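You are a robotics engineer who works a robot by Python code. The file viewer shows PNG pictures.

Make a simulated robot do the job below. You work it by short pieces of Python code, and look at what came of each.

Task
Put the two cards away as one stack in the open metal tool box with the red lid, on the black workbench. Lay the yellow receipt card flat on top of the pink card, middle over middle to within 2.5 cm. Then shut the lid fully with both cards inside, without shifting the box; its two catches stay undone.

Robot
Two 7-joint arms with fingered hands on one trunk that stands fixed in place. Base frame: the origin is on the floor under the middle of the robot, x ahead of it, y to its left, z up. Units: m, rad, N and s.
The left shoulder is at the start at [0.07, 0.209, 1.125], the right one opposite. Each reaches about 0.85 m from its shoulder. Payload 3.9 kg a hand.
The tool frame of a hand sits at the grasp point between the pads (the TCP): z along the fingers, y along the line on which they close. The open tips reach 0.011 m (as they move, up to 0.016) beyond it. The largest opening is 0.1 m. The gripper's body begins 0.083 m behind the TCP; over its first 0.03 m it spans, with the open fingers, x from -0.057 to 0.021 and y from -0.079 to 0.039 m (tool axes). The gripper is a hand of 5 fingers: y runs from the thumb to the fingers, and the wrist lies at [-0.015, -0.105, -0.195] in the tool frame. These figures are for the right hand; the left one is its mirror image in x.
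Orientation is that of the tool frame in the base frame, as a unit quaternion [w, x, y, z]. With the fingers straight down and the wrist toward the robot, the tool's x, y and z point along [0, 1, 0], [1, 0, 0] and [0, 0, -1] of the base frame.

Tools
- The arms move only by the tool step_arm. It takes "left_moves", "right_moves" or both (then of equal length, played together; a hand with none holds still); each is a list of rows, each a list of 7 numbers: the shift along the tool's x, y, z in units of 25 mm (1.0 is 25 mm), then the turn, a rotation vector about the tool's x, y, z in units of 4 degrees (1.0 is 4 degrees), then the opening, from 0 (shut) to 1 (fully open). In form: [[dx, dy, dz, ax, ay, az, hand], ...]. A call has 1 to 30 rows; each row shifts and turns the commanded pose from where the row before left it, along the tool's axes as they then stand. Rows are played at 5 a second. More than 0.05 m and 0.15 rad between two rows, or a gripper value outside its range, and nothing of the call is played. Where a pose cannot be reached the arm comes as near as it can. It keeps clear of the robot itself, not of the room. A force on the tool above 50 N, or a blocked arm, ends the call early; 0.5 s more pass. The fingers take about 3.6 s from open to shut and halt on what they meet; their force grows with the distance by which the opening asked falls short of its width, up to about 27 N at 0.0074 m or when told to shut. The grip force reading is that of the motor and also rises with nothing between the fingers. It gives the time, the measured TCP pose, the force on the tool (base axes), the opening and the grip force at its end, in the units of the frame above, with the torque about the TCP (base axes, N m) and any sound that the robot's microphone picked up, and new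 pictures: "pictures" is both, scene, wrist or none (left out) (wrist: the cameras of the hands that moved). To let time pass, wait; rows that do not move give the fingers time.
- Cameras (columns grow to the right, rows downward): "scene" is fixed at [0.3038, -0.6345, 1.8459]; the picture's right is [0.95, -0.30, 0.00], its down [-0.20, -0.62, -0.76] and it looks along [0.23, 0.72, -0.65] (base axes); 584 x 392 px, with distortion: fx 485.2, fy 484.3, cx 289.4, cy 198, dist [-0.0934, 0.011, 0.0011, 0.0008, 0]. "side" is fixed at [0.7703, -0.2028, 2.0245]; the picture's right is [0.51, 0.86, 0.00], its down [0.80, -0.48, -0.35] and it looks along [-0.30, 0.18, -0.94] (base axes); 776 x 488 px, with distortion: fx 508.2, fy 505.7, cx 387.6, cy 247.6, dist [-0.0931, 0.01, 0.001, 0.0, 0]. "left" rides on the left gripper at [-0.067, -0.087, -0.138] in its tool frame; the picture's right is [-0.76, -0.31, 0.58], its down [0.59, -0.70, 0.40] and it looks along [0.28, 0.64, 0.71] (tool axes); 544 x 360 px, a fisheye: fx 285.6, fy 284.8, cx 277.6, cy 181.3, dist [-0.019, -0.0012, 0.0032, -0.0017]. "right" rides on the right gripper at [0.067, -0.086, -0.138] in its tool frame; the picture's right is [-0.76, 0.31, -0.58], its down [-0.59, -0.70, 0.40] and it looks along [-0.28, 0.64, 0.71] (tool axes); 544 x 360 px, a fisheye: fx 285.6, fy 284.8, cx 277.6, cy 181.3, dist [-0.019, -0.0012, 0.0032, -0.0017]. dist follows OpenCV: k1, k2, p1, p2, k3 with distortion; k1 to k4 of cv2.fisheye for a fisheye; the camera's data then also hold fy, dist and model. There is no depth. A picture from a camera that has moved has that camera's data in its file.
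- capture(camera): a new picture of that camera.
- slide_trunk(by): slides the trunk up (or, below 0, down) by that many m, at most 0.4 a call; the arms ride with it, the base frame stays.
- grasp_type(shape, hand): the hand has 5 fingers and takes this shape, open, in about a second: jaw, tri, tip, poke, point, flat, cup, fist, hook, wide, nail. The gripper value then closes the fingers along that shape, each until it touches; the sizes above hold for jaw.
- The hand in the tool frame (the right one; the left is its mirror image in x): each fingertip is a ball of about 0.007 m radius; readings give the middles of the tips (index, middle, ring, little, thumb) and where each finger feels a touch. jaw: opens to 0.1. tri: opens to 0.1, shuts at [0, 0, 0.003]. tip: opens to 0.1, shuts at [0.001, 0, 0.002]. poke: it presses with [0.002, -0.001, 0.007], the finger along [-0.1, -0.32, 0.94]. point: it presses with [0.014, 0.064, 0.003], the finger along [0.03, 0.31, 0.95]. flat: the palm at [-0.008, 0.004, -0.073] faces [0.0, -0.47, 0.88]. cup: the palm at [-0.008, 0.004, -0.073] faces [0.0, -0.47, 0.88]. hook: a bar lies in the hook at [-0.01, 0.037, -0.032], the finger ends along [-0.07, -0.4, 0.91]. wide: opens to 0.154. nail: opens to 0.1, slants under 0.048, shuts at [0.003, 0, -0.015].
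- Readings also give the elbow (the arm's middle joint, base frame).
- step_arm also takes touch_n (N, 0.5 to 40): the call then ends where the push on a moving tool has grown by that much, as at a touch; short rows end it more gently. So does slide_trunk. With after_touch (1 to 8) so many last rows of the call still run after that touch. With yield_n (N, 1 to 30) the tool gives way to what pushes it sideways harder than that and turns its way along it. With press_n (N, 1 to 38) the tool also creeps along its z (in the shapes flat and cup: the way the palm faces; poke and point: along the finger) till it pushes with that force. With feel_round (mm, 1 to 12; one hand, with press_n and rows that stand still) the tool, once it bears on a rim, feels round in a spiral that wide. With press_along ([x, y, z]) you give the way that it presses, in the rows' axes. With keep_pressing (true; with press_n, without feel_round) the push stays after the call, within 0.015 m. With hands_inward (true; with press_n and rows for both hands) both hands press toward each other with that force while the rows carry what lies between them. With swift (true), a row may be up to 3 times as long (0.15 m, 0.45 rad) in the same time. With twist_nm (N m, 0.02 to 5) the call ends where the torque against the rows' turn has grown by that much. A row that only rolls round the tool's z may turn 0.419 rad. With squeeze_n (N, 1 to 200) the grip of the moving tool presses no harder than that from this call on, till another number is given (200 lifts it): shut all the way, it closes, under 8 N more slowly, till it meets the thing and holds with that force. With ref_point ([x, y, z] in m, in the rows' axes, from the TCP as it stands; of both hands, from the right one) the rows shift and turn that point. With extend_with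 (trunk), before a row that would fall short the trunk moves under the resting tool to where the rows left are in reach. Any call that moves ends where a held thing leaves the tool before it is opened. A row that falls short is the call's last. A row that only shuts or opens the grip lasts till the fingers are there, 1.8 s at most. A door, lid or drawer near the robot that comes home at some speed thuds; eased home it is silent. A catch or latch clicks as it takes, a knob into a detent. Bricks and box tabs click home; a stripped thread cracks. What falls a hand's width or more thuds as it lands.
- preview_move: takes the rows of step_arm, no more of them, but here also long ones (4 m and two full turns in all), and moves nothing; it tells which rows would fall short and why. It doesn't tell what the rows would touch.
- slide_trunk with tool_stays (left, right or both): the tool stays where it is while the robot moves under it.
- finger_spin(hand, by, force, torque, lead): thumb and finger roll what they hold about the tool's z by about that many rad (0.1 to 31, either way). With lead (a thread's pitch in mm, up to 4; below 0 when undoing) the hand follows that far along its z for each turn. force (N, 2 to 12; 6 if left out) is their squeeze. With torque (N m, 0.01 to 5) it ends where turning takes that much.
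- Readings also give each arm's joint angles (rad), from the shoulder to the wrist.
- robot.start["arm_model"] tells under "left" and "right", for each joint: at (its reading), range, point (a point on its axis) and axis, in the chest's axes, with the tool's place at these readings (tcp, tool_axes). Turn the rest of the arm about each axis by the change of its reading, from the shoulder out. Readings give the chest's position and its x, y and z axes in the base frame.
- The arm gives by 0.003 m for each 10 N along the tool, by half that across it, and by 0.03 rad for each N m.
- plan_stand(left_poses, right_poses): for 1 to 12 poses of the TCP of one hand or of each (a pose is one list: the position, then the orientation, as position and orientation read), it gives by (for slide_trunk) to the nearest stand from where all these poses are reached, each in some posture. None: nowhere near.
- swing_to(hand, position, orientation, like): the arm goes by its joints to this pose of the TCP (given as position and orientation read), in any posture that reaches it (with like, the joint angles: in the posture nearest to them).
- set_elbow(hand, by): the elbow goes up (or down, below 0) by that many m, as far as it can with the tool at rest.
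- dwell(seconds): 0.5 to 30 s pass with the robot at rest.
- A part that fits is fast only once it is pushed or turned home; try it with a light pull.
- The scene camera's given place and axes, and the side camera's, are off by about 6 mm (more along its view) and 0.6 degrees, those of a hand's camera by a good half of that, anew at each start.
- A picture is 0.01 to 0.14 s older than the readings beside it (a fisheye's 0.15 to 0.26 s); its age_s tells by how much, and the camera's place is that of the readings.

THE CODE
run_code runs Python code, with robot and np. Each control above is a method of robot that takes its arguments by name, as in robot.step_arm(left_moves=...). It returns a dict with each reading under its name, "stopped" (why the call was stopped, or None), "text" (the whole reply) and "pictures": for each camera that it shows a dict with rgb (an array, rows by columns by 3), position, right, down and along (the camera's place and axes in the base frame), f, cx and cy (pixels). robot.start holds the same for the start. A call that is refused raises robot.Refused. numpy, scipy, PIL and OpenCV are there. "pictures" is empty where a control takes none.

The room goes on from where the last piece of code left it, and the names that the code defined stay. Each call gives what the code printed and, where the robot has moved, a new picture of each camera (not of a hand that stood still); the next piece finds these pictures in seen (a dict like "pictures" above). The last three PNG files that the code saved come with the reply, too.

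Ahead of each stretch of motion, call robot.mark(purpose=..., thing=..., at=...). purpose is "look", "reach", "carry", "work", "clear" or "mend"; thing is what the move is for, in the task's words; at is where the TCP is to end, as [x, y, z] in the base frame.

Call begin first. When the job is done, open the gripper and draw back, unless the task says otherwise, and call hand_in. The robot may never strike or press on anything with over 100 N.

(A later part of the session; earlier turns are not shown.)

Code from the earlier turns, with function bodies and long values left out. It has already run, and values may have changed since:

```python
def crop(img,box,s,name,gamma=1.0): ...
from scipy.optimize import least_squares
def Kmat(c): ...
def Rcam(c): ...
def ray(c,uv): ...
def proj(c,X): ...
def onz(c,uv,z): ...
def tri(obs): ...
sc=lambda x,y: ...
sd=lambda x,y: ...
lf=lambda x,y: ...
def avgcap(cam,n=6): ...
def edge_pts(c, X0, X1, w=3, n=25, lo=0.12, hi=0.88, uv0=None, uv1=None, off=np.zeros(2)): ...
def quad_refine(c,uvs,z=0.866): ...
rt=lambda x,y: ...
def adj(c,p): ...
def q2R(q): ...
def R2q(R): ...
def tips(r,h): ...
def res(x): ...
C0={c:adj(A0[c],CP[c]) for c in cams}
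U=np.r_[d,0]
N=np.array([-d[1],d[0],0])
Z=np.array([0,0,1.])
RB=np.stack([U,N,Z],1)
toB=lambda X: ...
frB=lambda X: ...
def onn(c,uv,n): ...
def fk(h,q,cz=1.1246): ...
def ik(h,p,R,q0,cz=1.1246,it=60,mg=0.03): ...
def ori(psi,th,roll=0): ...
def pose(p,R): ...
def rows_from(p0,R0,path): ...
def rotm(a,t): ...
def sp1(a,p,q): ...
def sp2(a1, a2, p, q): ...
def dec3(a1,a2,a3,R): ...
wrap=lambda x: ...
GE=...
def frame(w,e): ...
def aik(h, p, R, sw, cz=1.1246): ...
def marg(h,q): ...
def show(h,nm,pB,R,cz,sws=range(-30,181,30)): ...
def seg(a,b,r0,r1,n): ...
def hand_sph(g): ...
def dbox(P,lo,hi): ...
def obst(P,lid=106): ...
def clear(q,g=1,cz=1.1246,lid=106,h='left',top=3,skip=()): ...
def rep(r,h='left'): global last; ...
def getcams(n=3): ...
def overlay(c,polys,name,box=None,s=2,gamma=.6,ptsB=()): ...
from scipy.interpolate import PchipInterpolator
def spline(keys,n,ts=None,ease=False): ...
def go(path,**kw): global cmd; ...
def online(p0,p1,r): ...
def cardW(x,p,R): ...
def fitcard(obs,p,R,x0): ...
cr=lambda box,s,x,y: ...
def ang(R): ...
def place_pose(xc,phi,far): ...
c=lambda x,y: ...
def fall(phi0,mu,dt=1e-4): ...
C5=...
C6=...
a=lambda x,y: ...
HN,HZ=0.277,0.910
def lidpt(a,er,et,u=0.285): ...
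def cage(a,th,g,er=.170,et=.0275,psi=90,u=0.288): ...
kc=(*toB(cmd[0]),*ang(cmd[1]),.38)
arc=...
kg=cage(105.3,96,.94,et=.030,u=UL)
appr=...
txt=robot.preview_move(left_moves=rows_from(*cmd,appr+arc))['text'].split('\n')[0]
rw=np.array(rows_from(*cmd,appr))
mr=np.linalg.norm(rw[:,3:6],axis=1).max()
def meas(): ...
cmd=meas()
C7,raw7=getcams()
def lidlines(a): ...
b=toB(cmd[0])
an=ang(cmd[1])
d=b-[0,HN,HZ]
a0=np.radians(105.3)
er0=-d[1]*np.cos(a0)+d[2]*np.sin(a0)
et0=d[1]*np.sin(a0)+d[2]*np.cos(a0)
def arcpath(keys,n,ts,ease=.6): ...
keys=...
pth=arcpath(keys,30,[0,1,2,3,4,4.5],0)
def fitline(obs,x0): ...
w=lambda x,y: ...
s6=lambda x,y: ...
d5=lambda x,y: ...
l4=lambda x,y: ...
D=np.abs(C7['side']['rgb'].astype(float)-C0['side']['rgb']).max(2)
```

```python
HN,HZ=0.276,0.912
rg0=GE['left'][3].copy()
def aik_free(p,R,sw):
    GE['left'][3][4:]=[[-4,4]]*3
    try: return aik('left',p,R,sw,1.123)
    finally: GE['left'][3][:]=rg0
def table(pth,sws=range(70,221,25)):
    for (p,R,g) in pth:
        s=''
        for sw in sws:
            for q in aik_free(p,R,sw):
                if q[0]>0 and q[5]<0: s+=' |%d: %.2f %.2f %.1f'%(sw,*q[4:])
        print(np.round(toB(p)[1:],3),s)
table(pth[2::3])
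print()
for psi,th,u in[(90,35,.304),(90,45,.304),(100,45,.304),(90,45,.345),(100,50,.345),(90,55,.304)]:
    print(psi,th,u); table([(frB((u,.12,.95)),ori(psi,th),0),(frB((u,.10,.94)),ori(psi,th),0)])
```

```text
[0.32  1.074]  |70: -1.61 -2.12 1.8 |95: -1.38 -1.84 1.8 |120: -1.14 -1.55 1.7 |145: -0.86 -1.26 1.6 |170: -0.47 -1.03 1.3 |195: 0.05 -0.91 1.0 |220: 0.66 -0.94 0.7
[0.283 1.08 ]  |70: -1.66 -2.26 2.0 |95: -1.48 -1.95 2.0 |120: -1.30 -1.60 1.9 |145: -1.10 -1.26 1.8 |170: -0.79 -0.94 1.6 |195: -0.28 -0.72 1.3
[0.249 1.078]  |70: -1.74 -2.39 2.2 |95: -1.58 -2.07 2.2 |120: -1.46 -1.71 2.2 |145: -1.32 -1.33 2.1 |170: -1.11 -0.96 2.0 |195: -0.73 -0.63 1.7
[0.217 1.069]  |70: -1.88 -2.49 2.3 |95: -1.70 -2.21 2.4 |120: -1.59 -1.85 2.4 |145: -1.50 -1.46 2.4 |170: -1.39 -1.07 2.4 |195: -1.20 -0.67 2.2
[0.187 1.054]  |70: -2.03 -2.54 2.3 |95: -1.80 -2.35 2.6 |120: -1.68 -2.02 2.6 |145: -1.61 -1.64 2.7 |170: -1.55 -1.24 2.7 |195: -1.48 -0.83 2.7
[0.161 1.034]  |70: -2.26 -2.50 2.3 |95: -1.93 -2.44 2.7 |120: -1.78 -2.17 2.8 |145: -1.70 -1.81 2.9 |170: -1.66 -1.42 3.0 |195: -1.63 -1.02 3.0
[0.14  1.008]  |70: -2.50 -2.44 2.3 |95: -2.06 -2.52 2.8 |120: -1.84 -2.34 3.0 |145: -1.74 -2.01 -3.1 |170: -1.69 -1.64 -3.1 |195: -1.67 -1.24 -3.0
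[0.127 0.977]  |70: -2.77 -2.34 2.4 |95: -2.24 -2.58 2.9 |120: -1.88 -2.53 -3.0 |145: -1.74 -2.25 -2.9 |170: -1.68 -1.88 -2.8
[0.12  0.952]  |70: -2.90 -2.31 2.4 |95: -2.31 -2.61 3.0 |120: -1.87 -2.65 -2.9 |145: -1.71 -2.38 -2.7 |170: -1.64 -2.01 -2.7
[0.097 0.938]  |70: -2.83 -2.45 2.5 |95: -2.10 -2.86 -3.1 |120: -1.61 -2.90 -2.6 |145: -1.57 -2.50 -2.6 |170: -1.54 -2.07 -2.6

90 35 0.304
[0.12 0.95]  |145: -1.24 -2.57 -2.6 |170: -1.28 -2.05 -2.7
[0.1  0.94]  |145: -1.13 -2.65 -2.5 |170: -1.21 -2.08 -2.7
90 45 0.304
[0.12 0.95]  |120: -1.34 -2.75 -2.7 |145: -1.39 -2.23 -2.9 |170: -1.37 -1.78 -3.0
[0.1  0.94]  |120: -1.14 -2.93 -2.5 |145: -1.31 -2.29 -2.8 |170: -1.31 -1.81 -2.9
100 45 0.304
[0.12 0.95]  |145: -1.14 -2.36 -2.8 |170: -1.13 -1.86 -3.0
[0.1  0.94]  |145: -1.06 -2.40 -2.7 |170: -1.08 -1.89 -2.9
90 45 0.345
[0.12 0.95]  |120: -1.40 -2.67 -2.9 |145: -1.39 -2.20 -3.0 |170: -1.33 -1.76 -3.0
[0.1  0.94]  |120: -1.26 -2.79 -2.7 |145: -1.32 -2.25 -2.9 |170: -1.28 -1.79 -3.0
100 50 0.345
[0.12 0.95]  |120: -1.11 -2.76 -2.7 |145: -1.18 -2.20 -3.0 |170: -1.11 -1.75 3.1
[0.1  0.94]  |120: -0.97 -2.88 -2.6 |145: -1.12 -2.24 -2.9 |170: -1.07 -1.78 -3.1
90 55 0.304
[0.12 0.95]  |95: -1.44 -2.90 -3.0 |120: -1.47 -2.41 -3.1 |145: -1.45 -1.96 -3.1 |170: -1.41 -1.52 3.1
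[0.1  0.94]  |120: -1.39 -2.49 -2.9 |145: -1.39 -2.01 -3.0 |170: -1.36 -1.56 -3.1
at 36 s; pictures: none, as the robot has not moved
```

```python
SK=[(k,o) for k in('fingers','thumb','palm') for o in('lid','front')]
def table2(pth,las,sws=range(60,151,15)):
    for (p,R,g),la in zip(pth,las):
        s=''
        for sw in sws:
            for q in aik('left',p,R,sw,1.123):
                if q[0]>0 and q[5]<0 and q[6]>0:
                    c_=clear(q,g,lid=la,top=1,skip=SK)[0]; s+=' |%d: m%.2f %.3f%s-%s'%(sw,marg('left',q),c_[0],c_[1][:2],c_[2][:2])
        print('  a',la,s)
for psi,th,u in[(75,35,.304),(65,35,.304),(65,45,.304),(55,40,.304),(75,45,.304),(75,40,.345),(65,40,.345)]:
    print(psi,th,u)
    table2([(frB(lidpt(40,.167,.0275,u)),ori((psi+90)/2,th+15),.6),(frB(lidpt(22,.165,.0275,u)),ori(psi+5,th+7),.6),(frB((u,.12,.95)),ori(psi,th),.7),(frB((u,.10,.94)),ori(psi,th),.7)],[40,22,4,0])
```

```text
75 35 0.304
  a 40  |60: m0.27 0.045fo-li |75: m0.33 0.041fo-li |90: m0.33 0.065fo-li |105: m0.29 0.081wr-li |120: m0.21 0.081wr-li |135: m0.17 0.081wr-li |150: m0.13 0.081wr-li
  a 22  |60: m0.13 0.040fo-li |75: m0.26 0.034fo-li |90: m0.17 0.042fo-li
  a 4  |75: m0.07 0.030fo-li |90: m0.14 0.034fo-li
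  a 0  |75: m0.15 0.030fo-li
65 35 0.304
  a 40  |60: m0.21 0.049fo-li |75: m0.28 0.046fo-li |90: m0.28 0.070fo-li |105: m0.28 0.078wr-li |120: m0.28 0.078wr-li |135: m0.24 0.078wr-li |150: m0.17 0.078wr-li
  a 22  |75: m0.17 0.052fo-li |90: m0.17 0.057fo-li |105: m0.17 0.072wr-li |120: m0.10 0.072wr-li
  a 4  |90: m0.03 0.042fo-li |105: m0.15 0.049th-be
  a 0  |90: m0.10 0.039th-be |105: m0.03 0.039th-be
65 45 0.304
  a 40  |60: m0.17 0.038fo-li |75: m0.34 0.049fo-li |90: m0.34 0.079fo-li |105: m0.34 0.083wr-li |120: m0.34 0.083wr-li |135: m0.34 0.083wr-li |150: m0.22 0.083wr-li
  a 22  |60: m0.18 0.050fo-li |75: m0.18 0.052fo-li |90: m0.18 0.064fo-li |105: m0.18 0.072wr-li |120: m0.18 0.072wr-li |135: m0.18 0.072wr-li |150: m0.08 0.072wr-li
  a 4  |75: m0.05 0.047fo-li |90: m0.16 0.053th-be |105: m0.16 0.053th-be |120: m0.09 0.053th-be
  a 0  |75: m0.07 0.043th-be |90: m0.14 0.043th-be |105: m0.14 0.043th-be
55 40 0.304
  a 40  |60: m0.13 0.049fo-li |75: m0.27 0.056fo-li |90: m0.27 0.078wr-li |105: m0.27 0.078wr-li |120: m0.27 0.078wr-li |135: m0.27 0.078wr-li |150: m0.21 0.078wr-li
  a 22  |60: m0.02 0.061wr-li |75: m0.10 0.061wr-li |90: m0.10 0.061wr-li |105: m0.10 0.061wr-li |120: m0.10 0.061wr-li |135: m0.10 0.061wr-li |150: m0.01 0.061wr-li
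  a 4  |105: m0.00 0.040wr-li |120: m0.12 0.040wr-li
  a 0  |105: m0.05 0.041th-be |120: m0.10 0.041th-be
75 45 0.304
  a 40  |60: m0.22 0.036fo-li |75: m0.35 0.045fo-li |90: m0.38 0.074fo-li |105: m0.38 0.085wr-li |120: m0.38 0.085wr-li |135: m0.38 0.085wr-li |150: m0.27 0.085wr-li
  a 22  |60: m0.27 0.035fo-li |75: m0.27 0.035fo-li |90: m0.27 0.052fo-li |105: m0.16 0.080wr-li |120: m0.09 0.080wr-li |135: m0.04 0.080wr-li |150: m0.01 0.080wr-li
  a 4  |60: m0.02 0.047fo-li |75: m0.24 0.033fo-li |90: m0.24 0.050fo-li |105: m0.02 0.053th-be
  a 0  |60: m0.05 0.043th-be |75: m0.23 0.034fo-li |90: m0.11 0.043th-be
75 40 0.345
  a 40  |60: m0.33 0.028fo-li |75: m0.37 0.027fo-li |90: m0.45 0.058fo-li |105: m0.37 0.084wr-li |120: m0.32 0.084wr-li |135: m0.29 0.084wr-li |150: m0.28 0.084wr-li
  a 22  |60: m0.29 0.020fo-li |75: m0.32 0.016fo-li |90: m0.24 0.034fo-li |105: m0.10 0.077th-ca |120: m0.02 0.077th-ca
  a 4  |75: m0.22 0.017fo-li |90: m0.22 0.036fo-li
  a 0  |75: m0.29 0.016fo-li |90: m0.08 0.040th-ca
65 40 0.345
  a 40  |60: m0.29 0.031fo-li |75: m0.44 0.032fo-li |90: m0.44 0.063fo-li |105: m0.44 0.081wr-li |120: m0.41 0.081wr-li |135: m0.36 0.081wr-li |150: m0.32 0.081wr-li
  a 22  |60: m0.13 0.033fo-li |75: m0.30 0.031fo-li |90: m0.30 0.043fo-li |105: m0.30 0.073wr-li |120: m0.21 0.073wr-li |135: m0.10 0.073wr-li |150: m0.00 0.073wr-li
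  a 4  |90: m0.20 0.039fo-li |105: m0.23 0.046th-ca |120: m0.02 0.046th-ca
  a 0  |90: m0.25 0.041th-be |105: m0.14 0.041th-be
at 36 s; pictures: none, as the robot has not moved
```

```python
b=toB(cmd[0]); an=ang(cmd[1]); d=b-[0,HN,HZ]; et0=.0275
er0=np.sqrt(d[1]**2+d[2]**2-et0**2); a_s=np.degrees(np.arctan2(d[2],-d[1])-np.arctan2(et0,er0)); print(a_s,er0,lidpt(a_s,er0,et0),b)
keys=[(a_s,er0,et0,an[0],an[1],.94,b[0]),(95,.167,et0,90,91,.72,.322),(75,.168,et0,88,77,.60,.325),(52,.168,et0,83,62,.60,.326)]
pth=arcpath(keys,15,[0,1.15,2.1,3.1],.4)
rest=arcpath([keys[-1],(28,.163,.031,73,52,.70,.328),(5,.155,.034,67,44,.86,.33),(0,.175,.034,67,44,.86,.325)],15,[0,1,2,2.5],0)
txt=robot.preview_move(left_moves=rows_from(*cmd,pth+rest))['text'].split('\n')[0]; print(txt)
if txt.startswith('every'):
    robot.mark(purpose='work',thing='red lid',at=[float(v) for v in rest[-1][0]])
    r=go(pth+[pth[-1]]*2)
    C8,raw8=getcams()
    overlay(C8['left'],lidlines(52),'a.png',box=(130,0,544,360),s=3,ptsB=toB(tips(last,'left')))
    overlay(C8['side'],lidlines(52)+[[(.08,.088,.912),(.49,.088,.912)]],'b.png',box=(430,135,640,365),s=5)
```

```text
109.78479196734484 0.16526384234998912 [0.285  0.3578 1.0582] [0.3046 0.3578 1.0582]
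every row is in reach
t 42.1 stop None tcpB [0.3245 0.1928 1.0595] psi 82.8 th 62.1 xz 0.006
 F_B [-0.1615 -0.7028 -0.7   ] M_B [0.0715 0.0263 0.04  ] w 0.06 ff 0.1 q [2.559, 0.559, 0.609, 1.974, -1.593, -1.588, 2.456] elb [-0.0186  0.0123  1.3236] chest [0.0005, 0.0003, 1.1235]
 tipsB [[0.3343, 0.2264, 1.0734], [0.3176, 0.2286, 1.0733], [0.3007, 0.2287, 1.0775], [0.285, 0.2262, 1.0905], [0.32, 0.1599, 1.0378]]
 other {'left_mean force': [0.16, -0.56, -0.89], 'left_touch': [None, None, None, None, [0.0004, -0.0382, -0.0125]], 'right_mean force': [0.15, -0.35, -0.05], "left joints allow a turn about the tool's z of": [5.76, -1.047]}
at 42 s; pictures: scene, left, side, a.png, b.png
```

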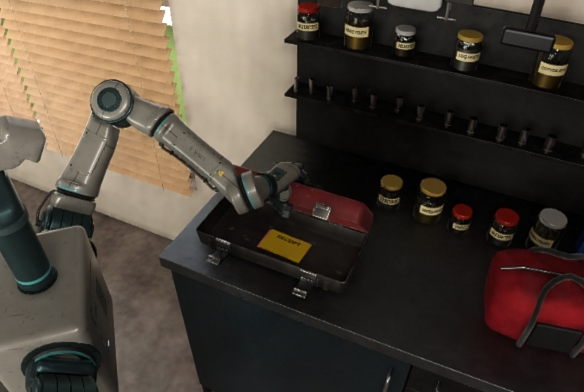

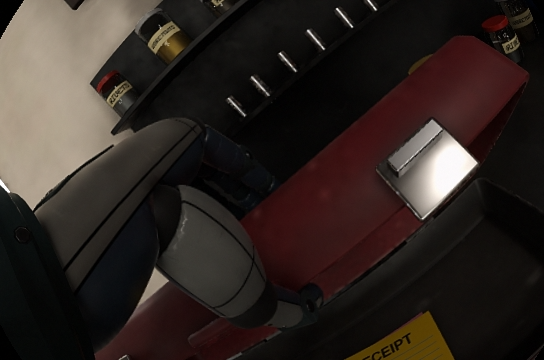

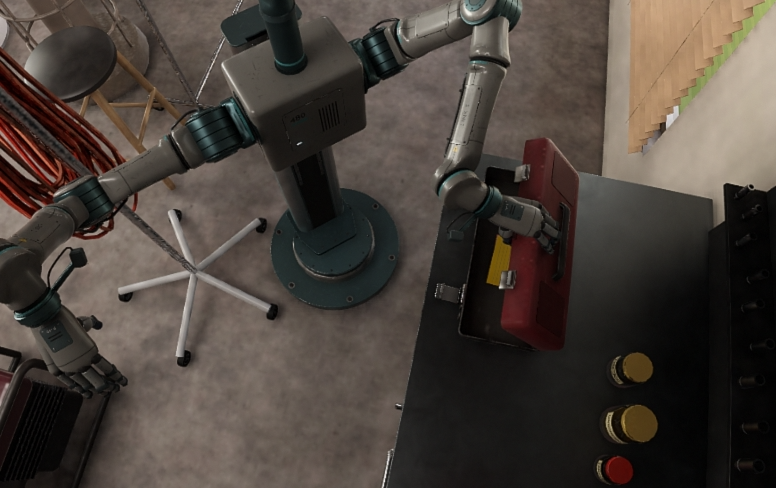

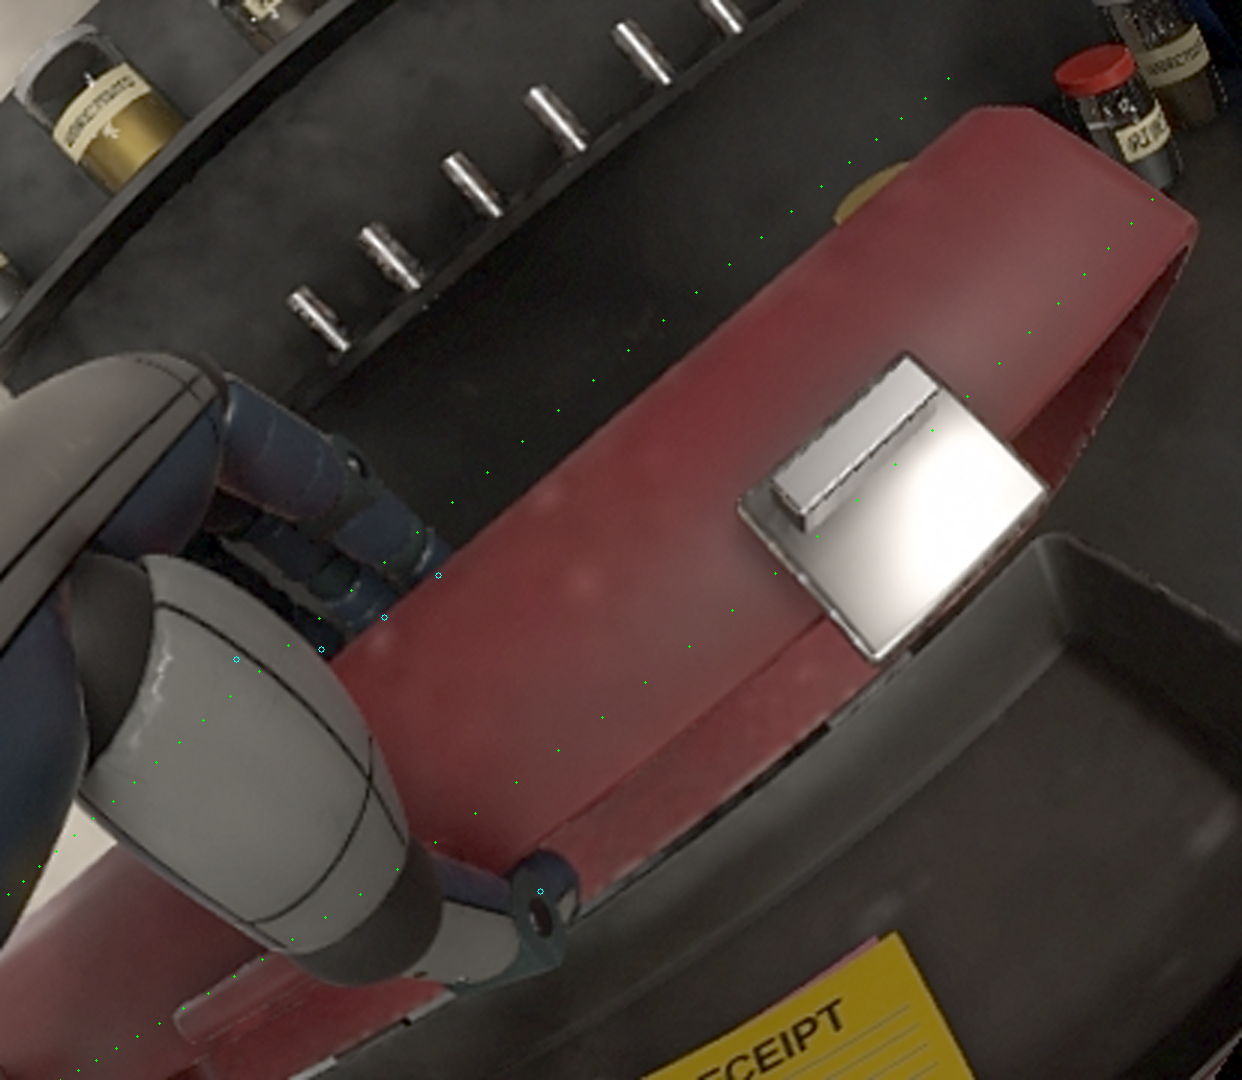

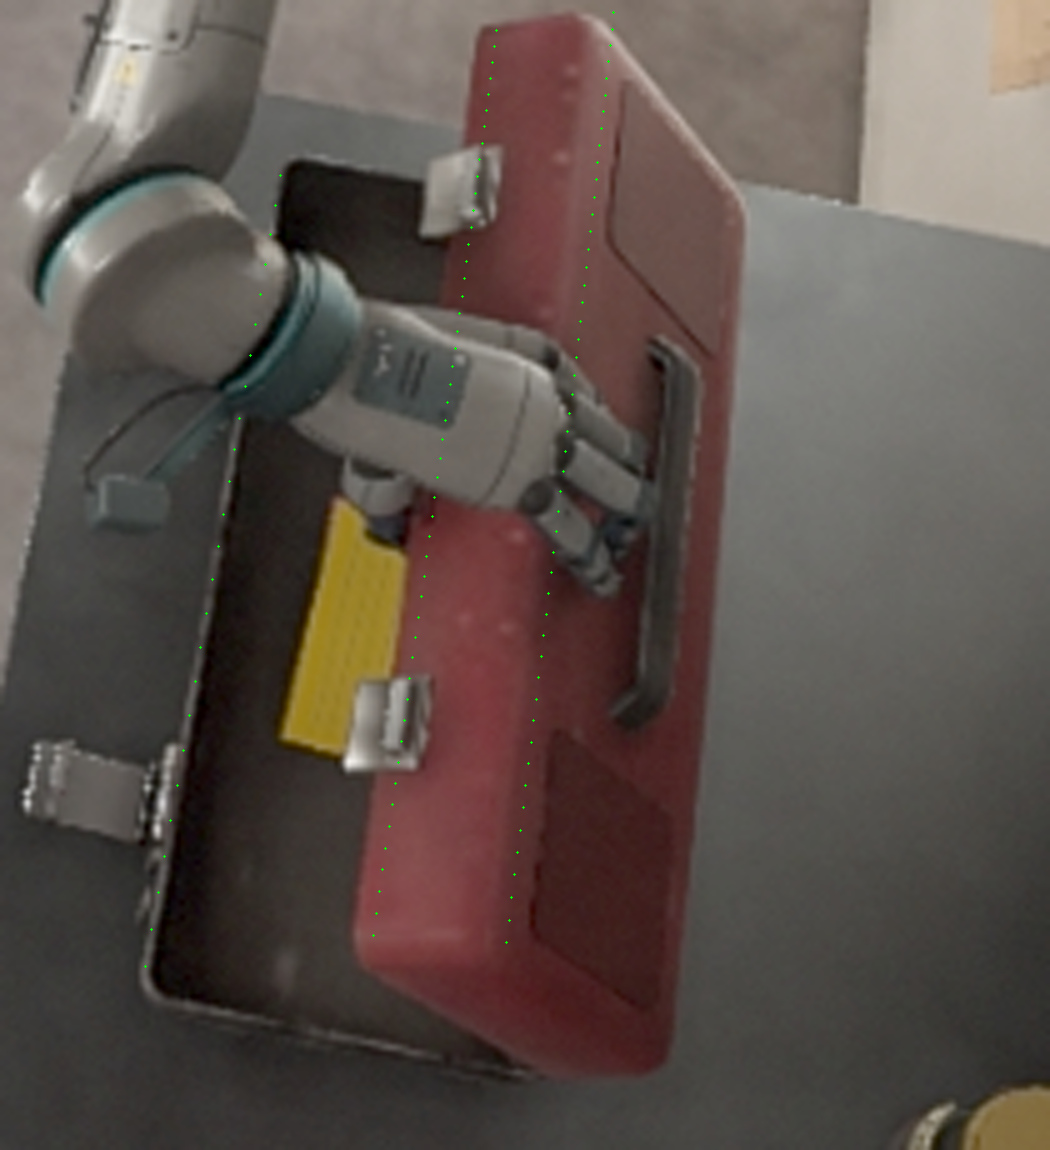

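```python
rim,e=fitline([(C8['left'],w(600,797)),(C8['left'],w(780,650)),(C8['left'],w(1100,345)),(C8['side'],d5(445,280)),(C8['side'],d5(398,620))],[.153,1.053]); dd=rim-[HN,HZ]
a_now=np.degrees(np.arctan2(dd[1],-dd[0])); print(rim,e,np.linalg.norm(dd),a_now)
def tolid(PB,a):
    a=np.radians(a); d=np.array(PB)-[0,HN,HZ]; return np.stack([d[...,0],-d[...,1]*np.cos(a)+d[...,2]*np.sin(a),d[...,1]*np.sin(a)+d[...,2]*np.cos(a)],-1)
def onlid(c,uv,k,val):
    o=tolid(toB(c['position']),a_now); d=tolid(toB(c['position']+ray(c,uv)),a_now)-o; return o+d*(val-o[k])/d[k]
print('foot',onlid(C8['side'],d5(622,720),2,.054),onlid(C8['side'],d5(658,348),2,.054),'bar',onlid(C8['side'],d5(670,540),1,.096),onlid(C8['side'],d5(653,540),2,.082))
def thumbpath(keys,n,ts,ease=.5):
    # angle, radius, u of the thumb tip; psi, th, g
    s=np.arange(1,n+1)/n; s=s-ease*np.sin(2*np.pi*s)/(2*np.pi)
    V=PchipInterpolator(np.array(ts)/ts[-1],np.array(keys,float))(s); out=[]
    for v in V:
        R=ori(v[3],v[4]); out.append((frB(lidpt(v[0],v[1],0,v[2]))-R@(th0+[0,-.05*(v[5]-g0),0]),R,float(v[5])))
    return out
cmd=meas(); th0=np.array(last['left_fingertips'][4]); g0=.6; f0=np.array(last['left_fingertips'][:4]); print(last['left_fingertips'])
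tB=toB(tips(last,'left')[4]); an=ang(cmd[1])
keys=[(np.degrees(np.arctan2(tB[2]-HZ,HN-tB[1])),np.hypot(tB[2]-HZ,HN-tB[1]),tB[0],an[0],an[1],.6),(25,.175,tB[0],74,51,.68),(3.9,.179,tB[0],67,40,.80)]
pth=thumbpath(keys,16,[0,1,2])
fin=thumbpath([keys[-1],(0,.203,tB[0],67,40,.82)],3,[0,1])
print(robot.preview_move(left_moves=rows_from(*cmd,pth+fin))['text'].split('\n')[0])
las=[]
for p,R,g in pth[3::4]+fin[-1:]:
    t_=tolid(toB(p+R@(th0+[0,-.05*(g-g0),0])),0); la=np.degrees(np.arctan2(t_[2],t_[1]))+3 if t_[1]<.19 else 0; las.append(la)
    print(round(la,1),np.round(tolid(toB(p+(f0+[0,.05*(g-g0),0])@R.T),la)[:,1:],3).tolist())
table2(pth[3::4]+fin[-1:],las)
```

```text
[0.1519 1.0546] [ 0.1 -0.3  0.3  0.  -0. ] 0.18903638002427997 48.986470803488594
foot [0.3692 0.0904 0.054 ] [0.1929 0.0928 0.054 ] bar [0.2899 0.096  0.0699] [0.3096 0.1373 0.082 ]
[[-0.0054, 0.0371, 0.0039], [0.0115, 0.0371, 0.0041], [0.0283, 0.0372, -0.0005], [0.0436, 0.0393, -0.014], [0.0003, -0.0395, 0.0037]]
every row is in reach
42.6 [[0.152, 0.065], [0.15, 0.067], [0.152, 0.071], [0.162, 0.078]]
28.0 [[0.145, 0.067], [0.141, 0.069], [0.141, 0.073], [0.149, 0.082]]
14.0 [[0.138, 0.069], [0.132, 0.07], [0.129, 0.074], [0.134, 0.084]]
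6.9 [[0.133, 0.071], [0.126, 0.071], [0.123, 0.075], [0.127, 0.085]]
0 [[0.147, 0.075], [0.14, 0.075], [0.137, 0.078], [0.139, 0.089]]
  a 42.557540557850196  |60: m0.25 0.035fo-li |75: m0.44 0.041fo-li |90: m0.44 0.072fo-li |105: m0.44 0.081wr-li |120: m0.44 0.081wr-li |135: m0.43 0.081wr-li |150: m0.30 0.081wr-li
  a 27.999999999999996  |60: m0.29 0.032fo-li |75: m0.31 0.036fo-li |90: m0.31 0.053fo-li |105: m0.31 0.074wr-li |120: m0.29 0.074wr-li |135: m0.20 0.074wr-li |150: m0.13 0.074wr-li
  a 13.959421076973301  |75: m0.21 0.032fo-li |90: m0.25 0.044fo-li |105: m0.25 0.064wr-li |120: m0.10 0.064wr-li
  a 6.90000000000001  |75: m0.03 0.033fo-li |90: m0.26 0.043fo-li |105: m0.22 0.058wr-li |120: m0.01 0.058wr-li
  a 0  |75: m0.07 0.034fo-li |90: m0.24 0.049th-be |105: m0.10 0.049th-be
at 42 s; pictures: scene, side
```

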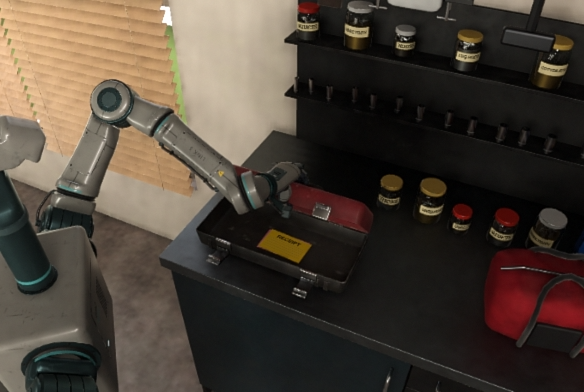

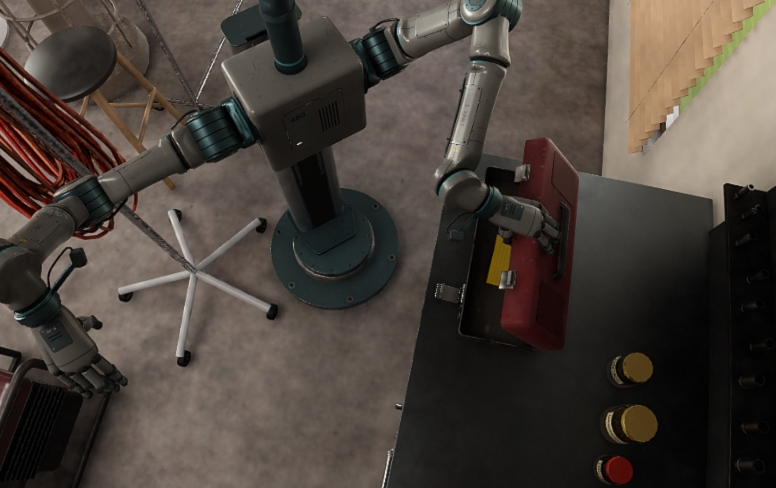

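```python
keys=[keys[0],(25,.173,tB[0],74,51,.68),(4.1,.177,tB[0],67,40,.80)]
pth=thumbpath(keys,17,[0,1,2])
txt=robot.preview_move(left_moves=rows_from(*cmd,pth+fin))['text'].split('\n')[0]; print(txt)
if txt.startswith('every'):
    robot.mark(purpose='work',thing='red lid',at=[float(v) for v in fin[-1][0]])
    r=go(pth); print(toB(cmd[0]),last['left_fingertips'])
    C9,raw9=getcams()
    overlay(C9['left'],lidlines(7)+[[(.08,.088,.912),(.3,.088,.912),(.49,.088,.912)]],'a.png',box=(130,0,544,360),s=3,ptsB=toB(tips(last,'left')))
    overlay(C9['scene'],lidlines(7)+[[(.08,.088,.912),(.49,.088,.912)]],'b.png',box=(185,150,400,320),s=5)
```

```text
every row is in reach
t 46.1 stop None tcpB [0.3321 0.1244 0.966 ] psi 67.2 th 40.0 xz -0.001
 F_B [ 1.0744 -2.0114 -2.    ] M_B [ 0.0194 -0.0642  0.14  ] w 0.0811 ff 0.1 q [2.07, 0.665, 0.696, 2.251, -2.192, -2.175, 3.018] elb [0.0072 0.0727 1.2183] chest [0.0, -0.0008, 1.1238]
 tipsB [[0.3496, 0.1517, 1.0001], [0.3348, 0.1591, 0.9991], [0.3183, 0.1642, 1.0009], [0.2982, 0.1571, 1.0125], [0.3207, 0.0967, 0.9257]]
 other {'left_touch': [None, None, None, None, [0.0023, -0.0463, -0.0214]], "left joints allow a turn about the tool's z of": [0.873, 0.0]}
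[0.3316 0.126  0.965 ] [[-0.0056, 0.0466, 0.0026], [0.0109, 0.0466, 0.004], [0.0281, 0.0469, 0.0016], [0.0439, 0.0466, -0.0169], [-0.0001, -0.0502, 0.0029]]
at 46 s; pictures: scene, left, side, a.png, b.png
```

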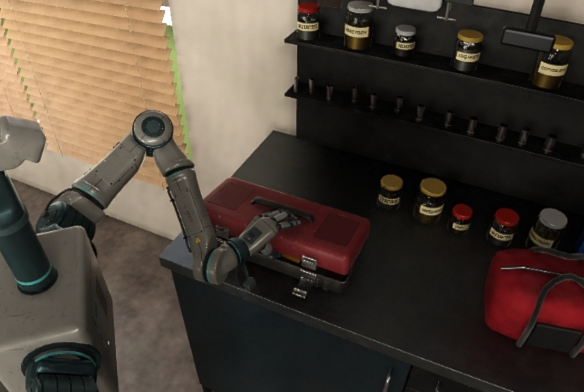

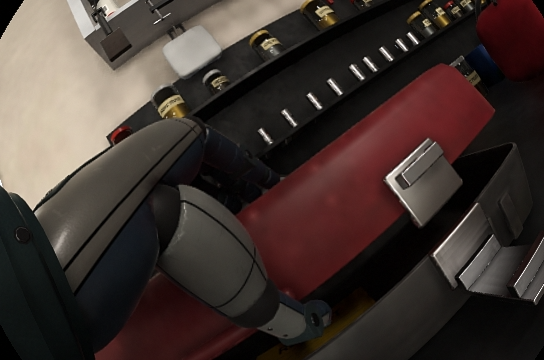

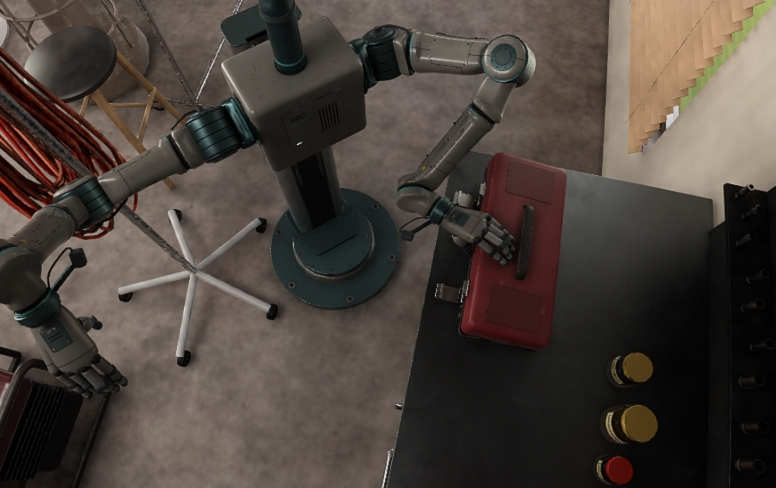

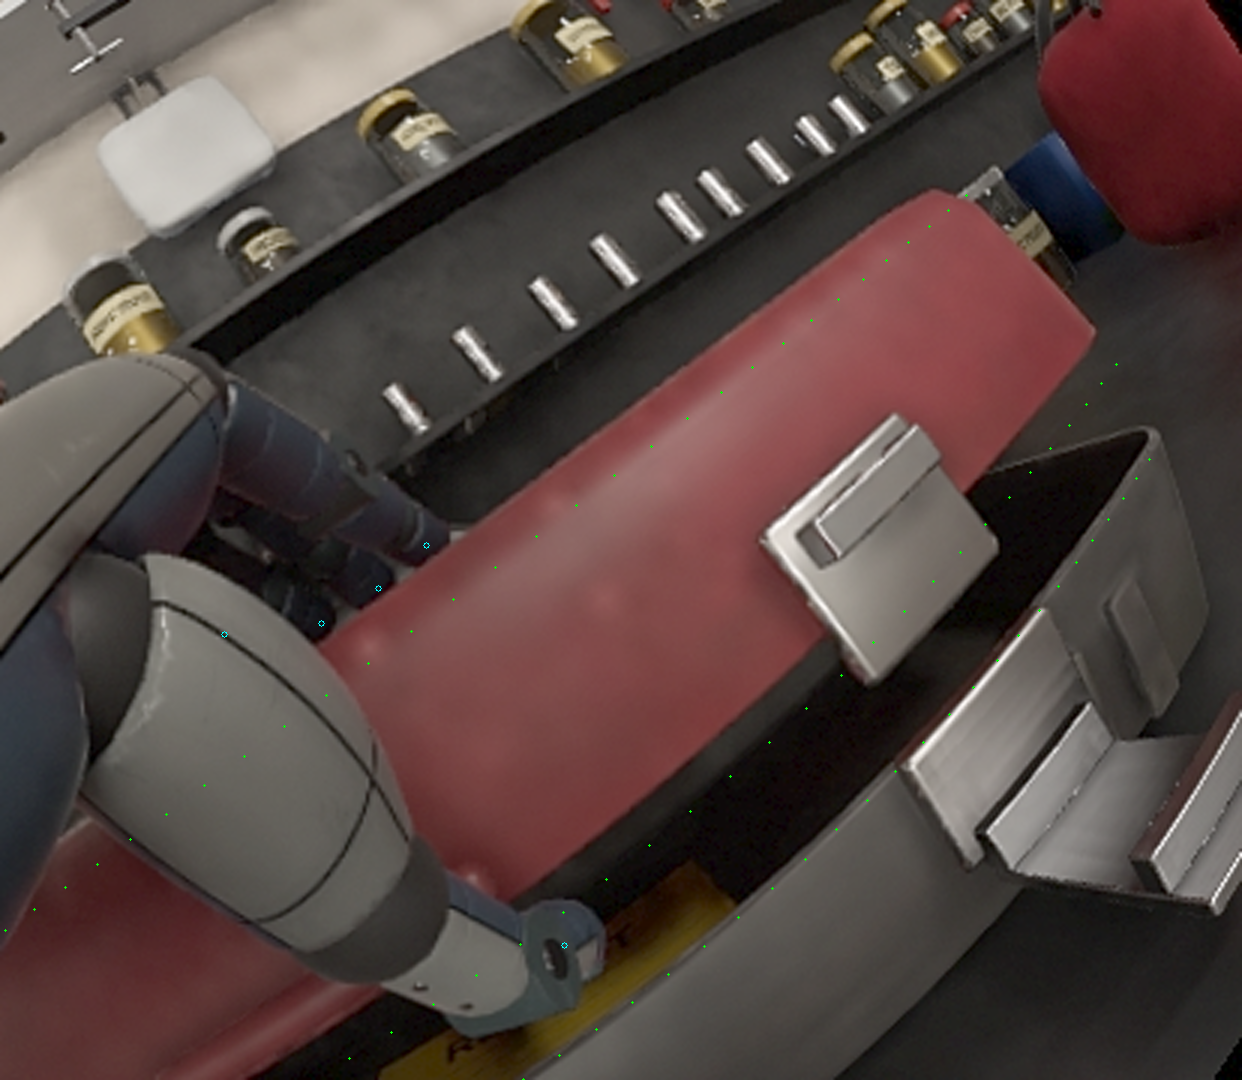

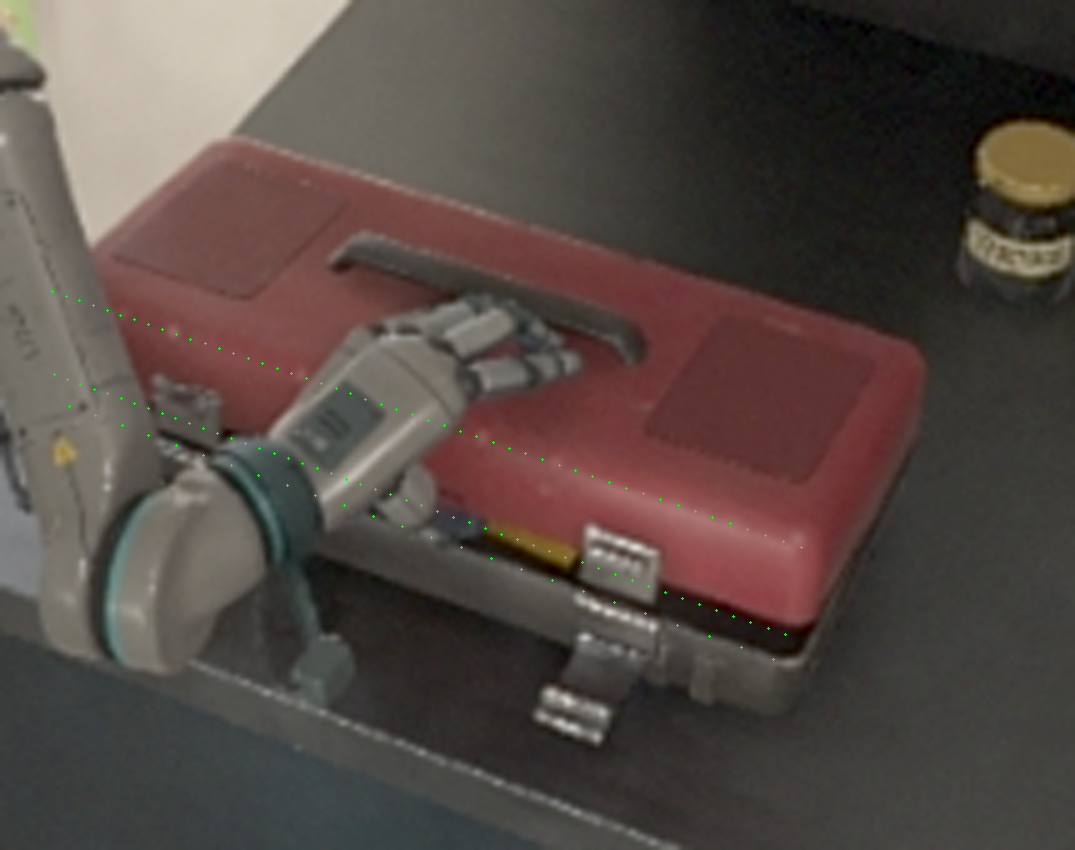

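```python
cmd=meas(); th0=np.array(last['left_fingertips'][4]); tB=toB(tips(last,'left')[4]); an=ang(cmd[1])
K=np.array([(tB[0],tB[1],tB[2],an[0],40),(.313,.088,.9215,65.5,40),(.309,.082,.9185,64.5,40),(.307,.0788,.9145,64,40),(.306,.076,.911,63.5,40),(.305,.072,.908,63,40),(.302,.062,.908,62.5,40)])
V=PchipInterpolator([0,3,6,9,12,15,18],K)(np.arange(1,19))
pth=[(frB(v[:3])-ori(v[3],v[4])@th0,ori(v[3],v[4]),.8) for v in V]
txt=robot.preview_move(left_moves=rows_from(*cmd,pth))['text'].split('\n')[0]; print(txt)
if txt.startswith('every'):
    robot.mark(purpose='work',thing='red lid',at=[float(v) for v in pth[-1][0]])
    r=go(pth,touch_n=8); print(r['text'].split('\n')[-3:])
    C10,raw10=getcams()
    overlay(C10['left'],[[(.08,.088,.912),(.3,.088,.912),(.49,.088,.912)]],'a.png',box=(130,0,544,360),s=3,ptsB=toB(tips(last,'left')))
    overlay(C10['scene'],[[(.08,.088,.912),(.49,.088,.912)]],'b.png',box=(185,150,400,320),s=5)
```

```text
every row is in reach
t 49.4 stop stopped in row 14 (left hand): the force on the tool changed by as much as was asked; the commanded pose now lies on the row's line, as far along as the tool got tcpB [0.3215 0.1068 0.9592] psi 63.2 th 39.5 xz 0.000
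 F_B [1.7691 0.0203 8.    ] M_B [-0.1187  0.0529  0.03  ] w 0.0824 ff 0.0 q [1.922, 0.815, 0.791, 2.332, -2.389, -2.197, 2.902] elb [-0.0264  0.0854  1.1799] chest [-0.0011, -0.0001, 1.1245]
 tipsB [[0.3408, 0.1326, 0.9935], [0.3266, 0.141, 0.9926], [0.3105, 0.1472, 0.9944], [0.2899, 0.1415, 1.0059], [0.3103, 0.0819, 0.9215]]
 other {'left_touch': [None, None, None, None, [0.0018, -0.0491, 0.0093]], "left joints allow a turn about the tool's z of": [0.698, -0.175], 'stopped in row 14 (left hand)': "the force on the tool changed by as much as was asked; the commanded pose now lies on the row's line, as far along as the tool got"}
['chest position: [-0.0011, -0.0001, 1.1245]', 'chest axes: [[1.0, -0.0001, 0.0007], [0.0001, 1.0, 0.0003], [-0.0007, -0.0003, 1.0]]', "stopped in row 14 (left hand): the force on the tool changed by as much as was asked; the commanded pose now lies on the row's line, as far along as the tool got"]
at 49 s; pictures: scene, left, side, a.png, b.png
```

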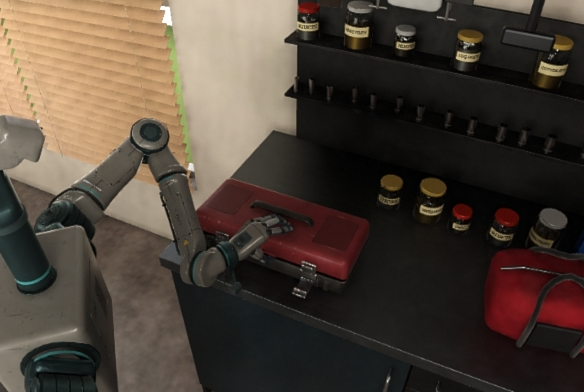

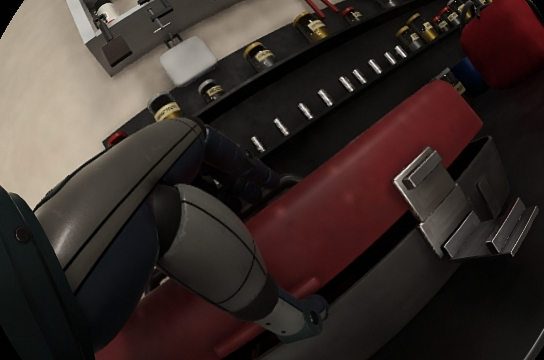

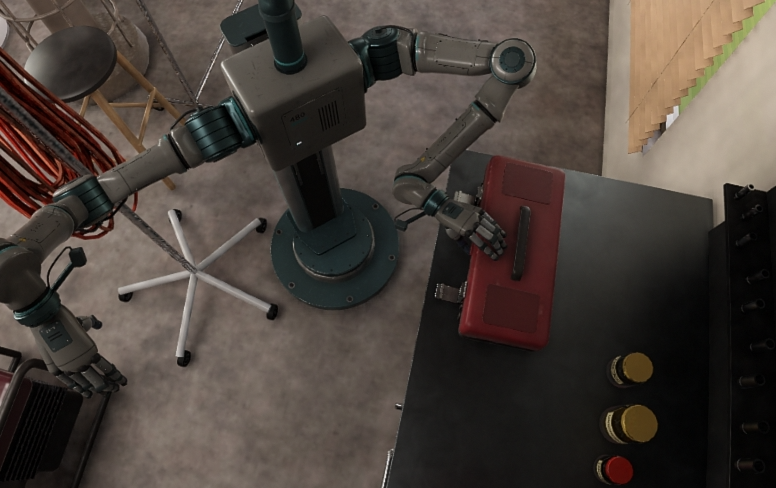

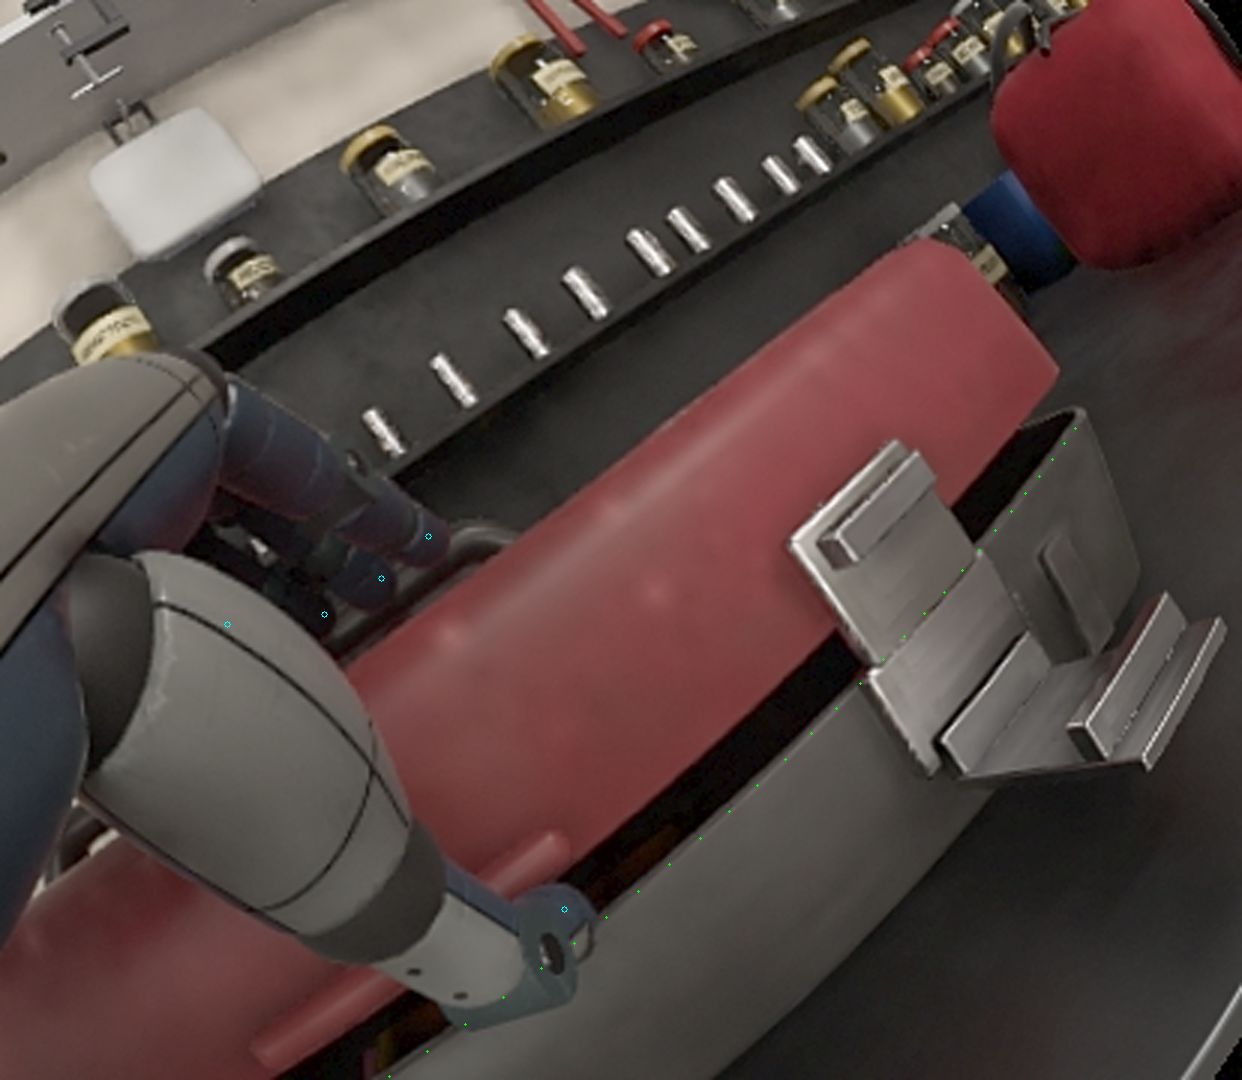

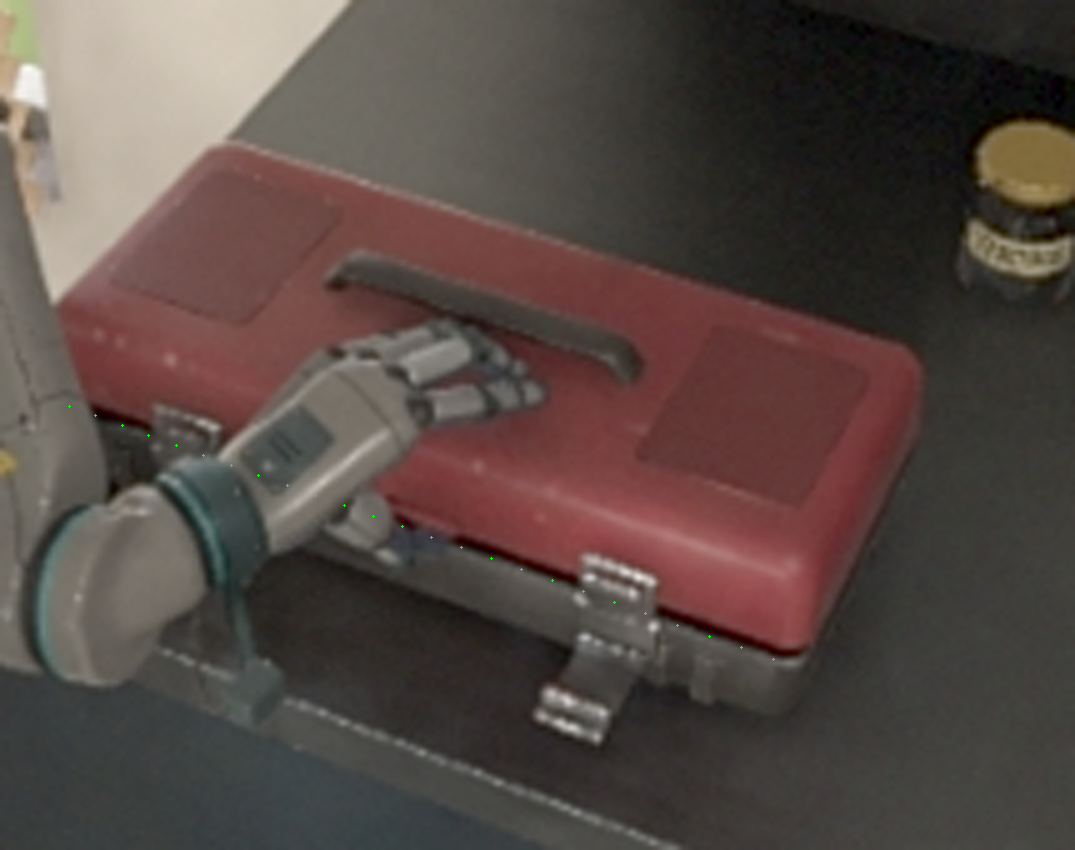

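```python
cmd=meas(); p,R=cmd
steps=[(-.0012,.0008),(-.0025,.001),(-.0037,.0008),(-.0048,0),(-.0058,-.0012),(-.0068,-.0025),(-.008,-.0038),(-.0095,-.005),(-.012,-.006),(-.016,-.006),(-.022,-.005)]
pth=[(p+dn*N+.3*dn*U+dz*Z,R,.8) for dn,dz in steps]
txt=robot.preview_move(left_moves=rows_from(*cmd,pth))['text'].split('\n')[0]; print(txt)
if txt.startswith('every'):
    robot.mark(purpose='work',thing='red lid',at=[float(v) for v in pth[-1][0]])
    r=go(pth); print(r['text'].split('\n')[-3:])
    C11,raw11=getcams()
    overlay(C11['left'],[[(.08,.088,.912),(.3,.088,.912),(.49,.088,.912)]],'a.png',box=(130,0,544,360),s=3,ptsB=toB(tips(last,'left')))
    overlay(C11['scene'],[[(.08,.088,.912),(.49,.088,.912)]],'b.png',box=(185,150,400,320),s=5)
```

```text
every row is in reach
t 52.0 stop None tcpB [0.3133 0.0849 0.9479] psi 63.2 th 40.1 xz 0.000
 F_B [-0.2505  1.139  -0.4   ] M_B [-0.0283  0.0008 -0.02  ] w 0.0795 ff 0.1 q [1.792, 0.838, 0.881, 2.37, -2.374, -2.318, 2.927] elb [-0.0294  0.0882  1.1533] chest [0.0003, -0.0003, 1.1253]
 tipsB [[0.3327, 0.1109, 0.9818], [0.3184, 0.1193, 0.9809], [0.3024, 0.1256, 0.9827], [0.2818, 0.1199, 0.9944], [0.3001, 0.0597, 0.9097]]
 other {"left joints allow a turn about the tool's z of": [0.698, -0.175], 'heard': 'click'}
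['chest position: [0.0003, -0.0003, 1.1253]', 'chest axes: [[1.0, 0.0, 0.0001], [0.0, 1.0, 0.0001], [-0.0001, -0.0001, 1.0]]', 'heard: click']
at 52 s; pictures: scene, left, side, a.png, b.png
```

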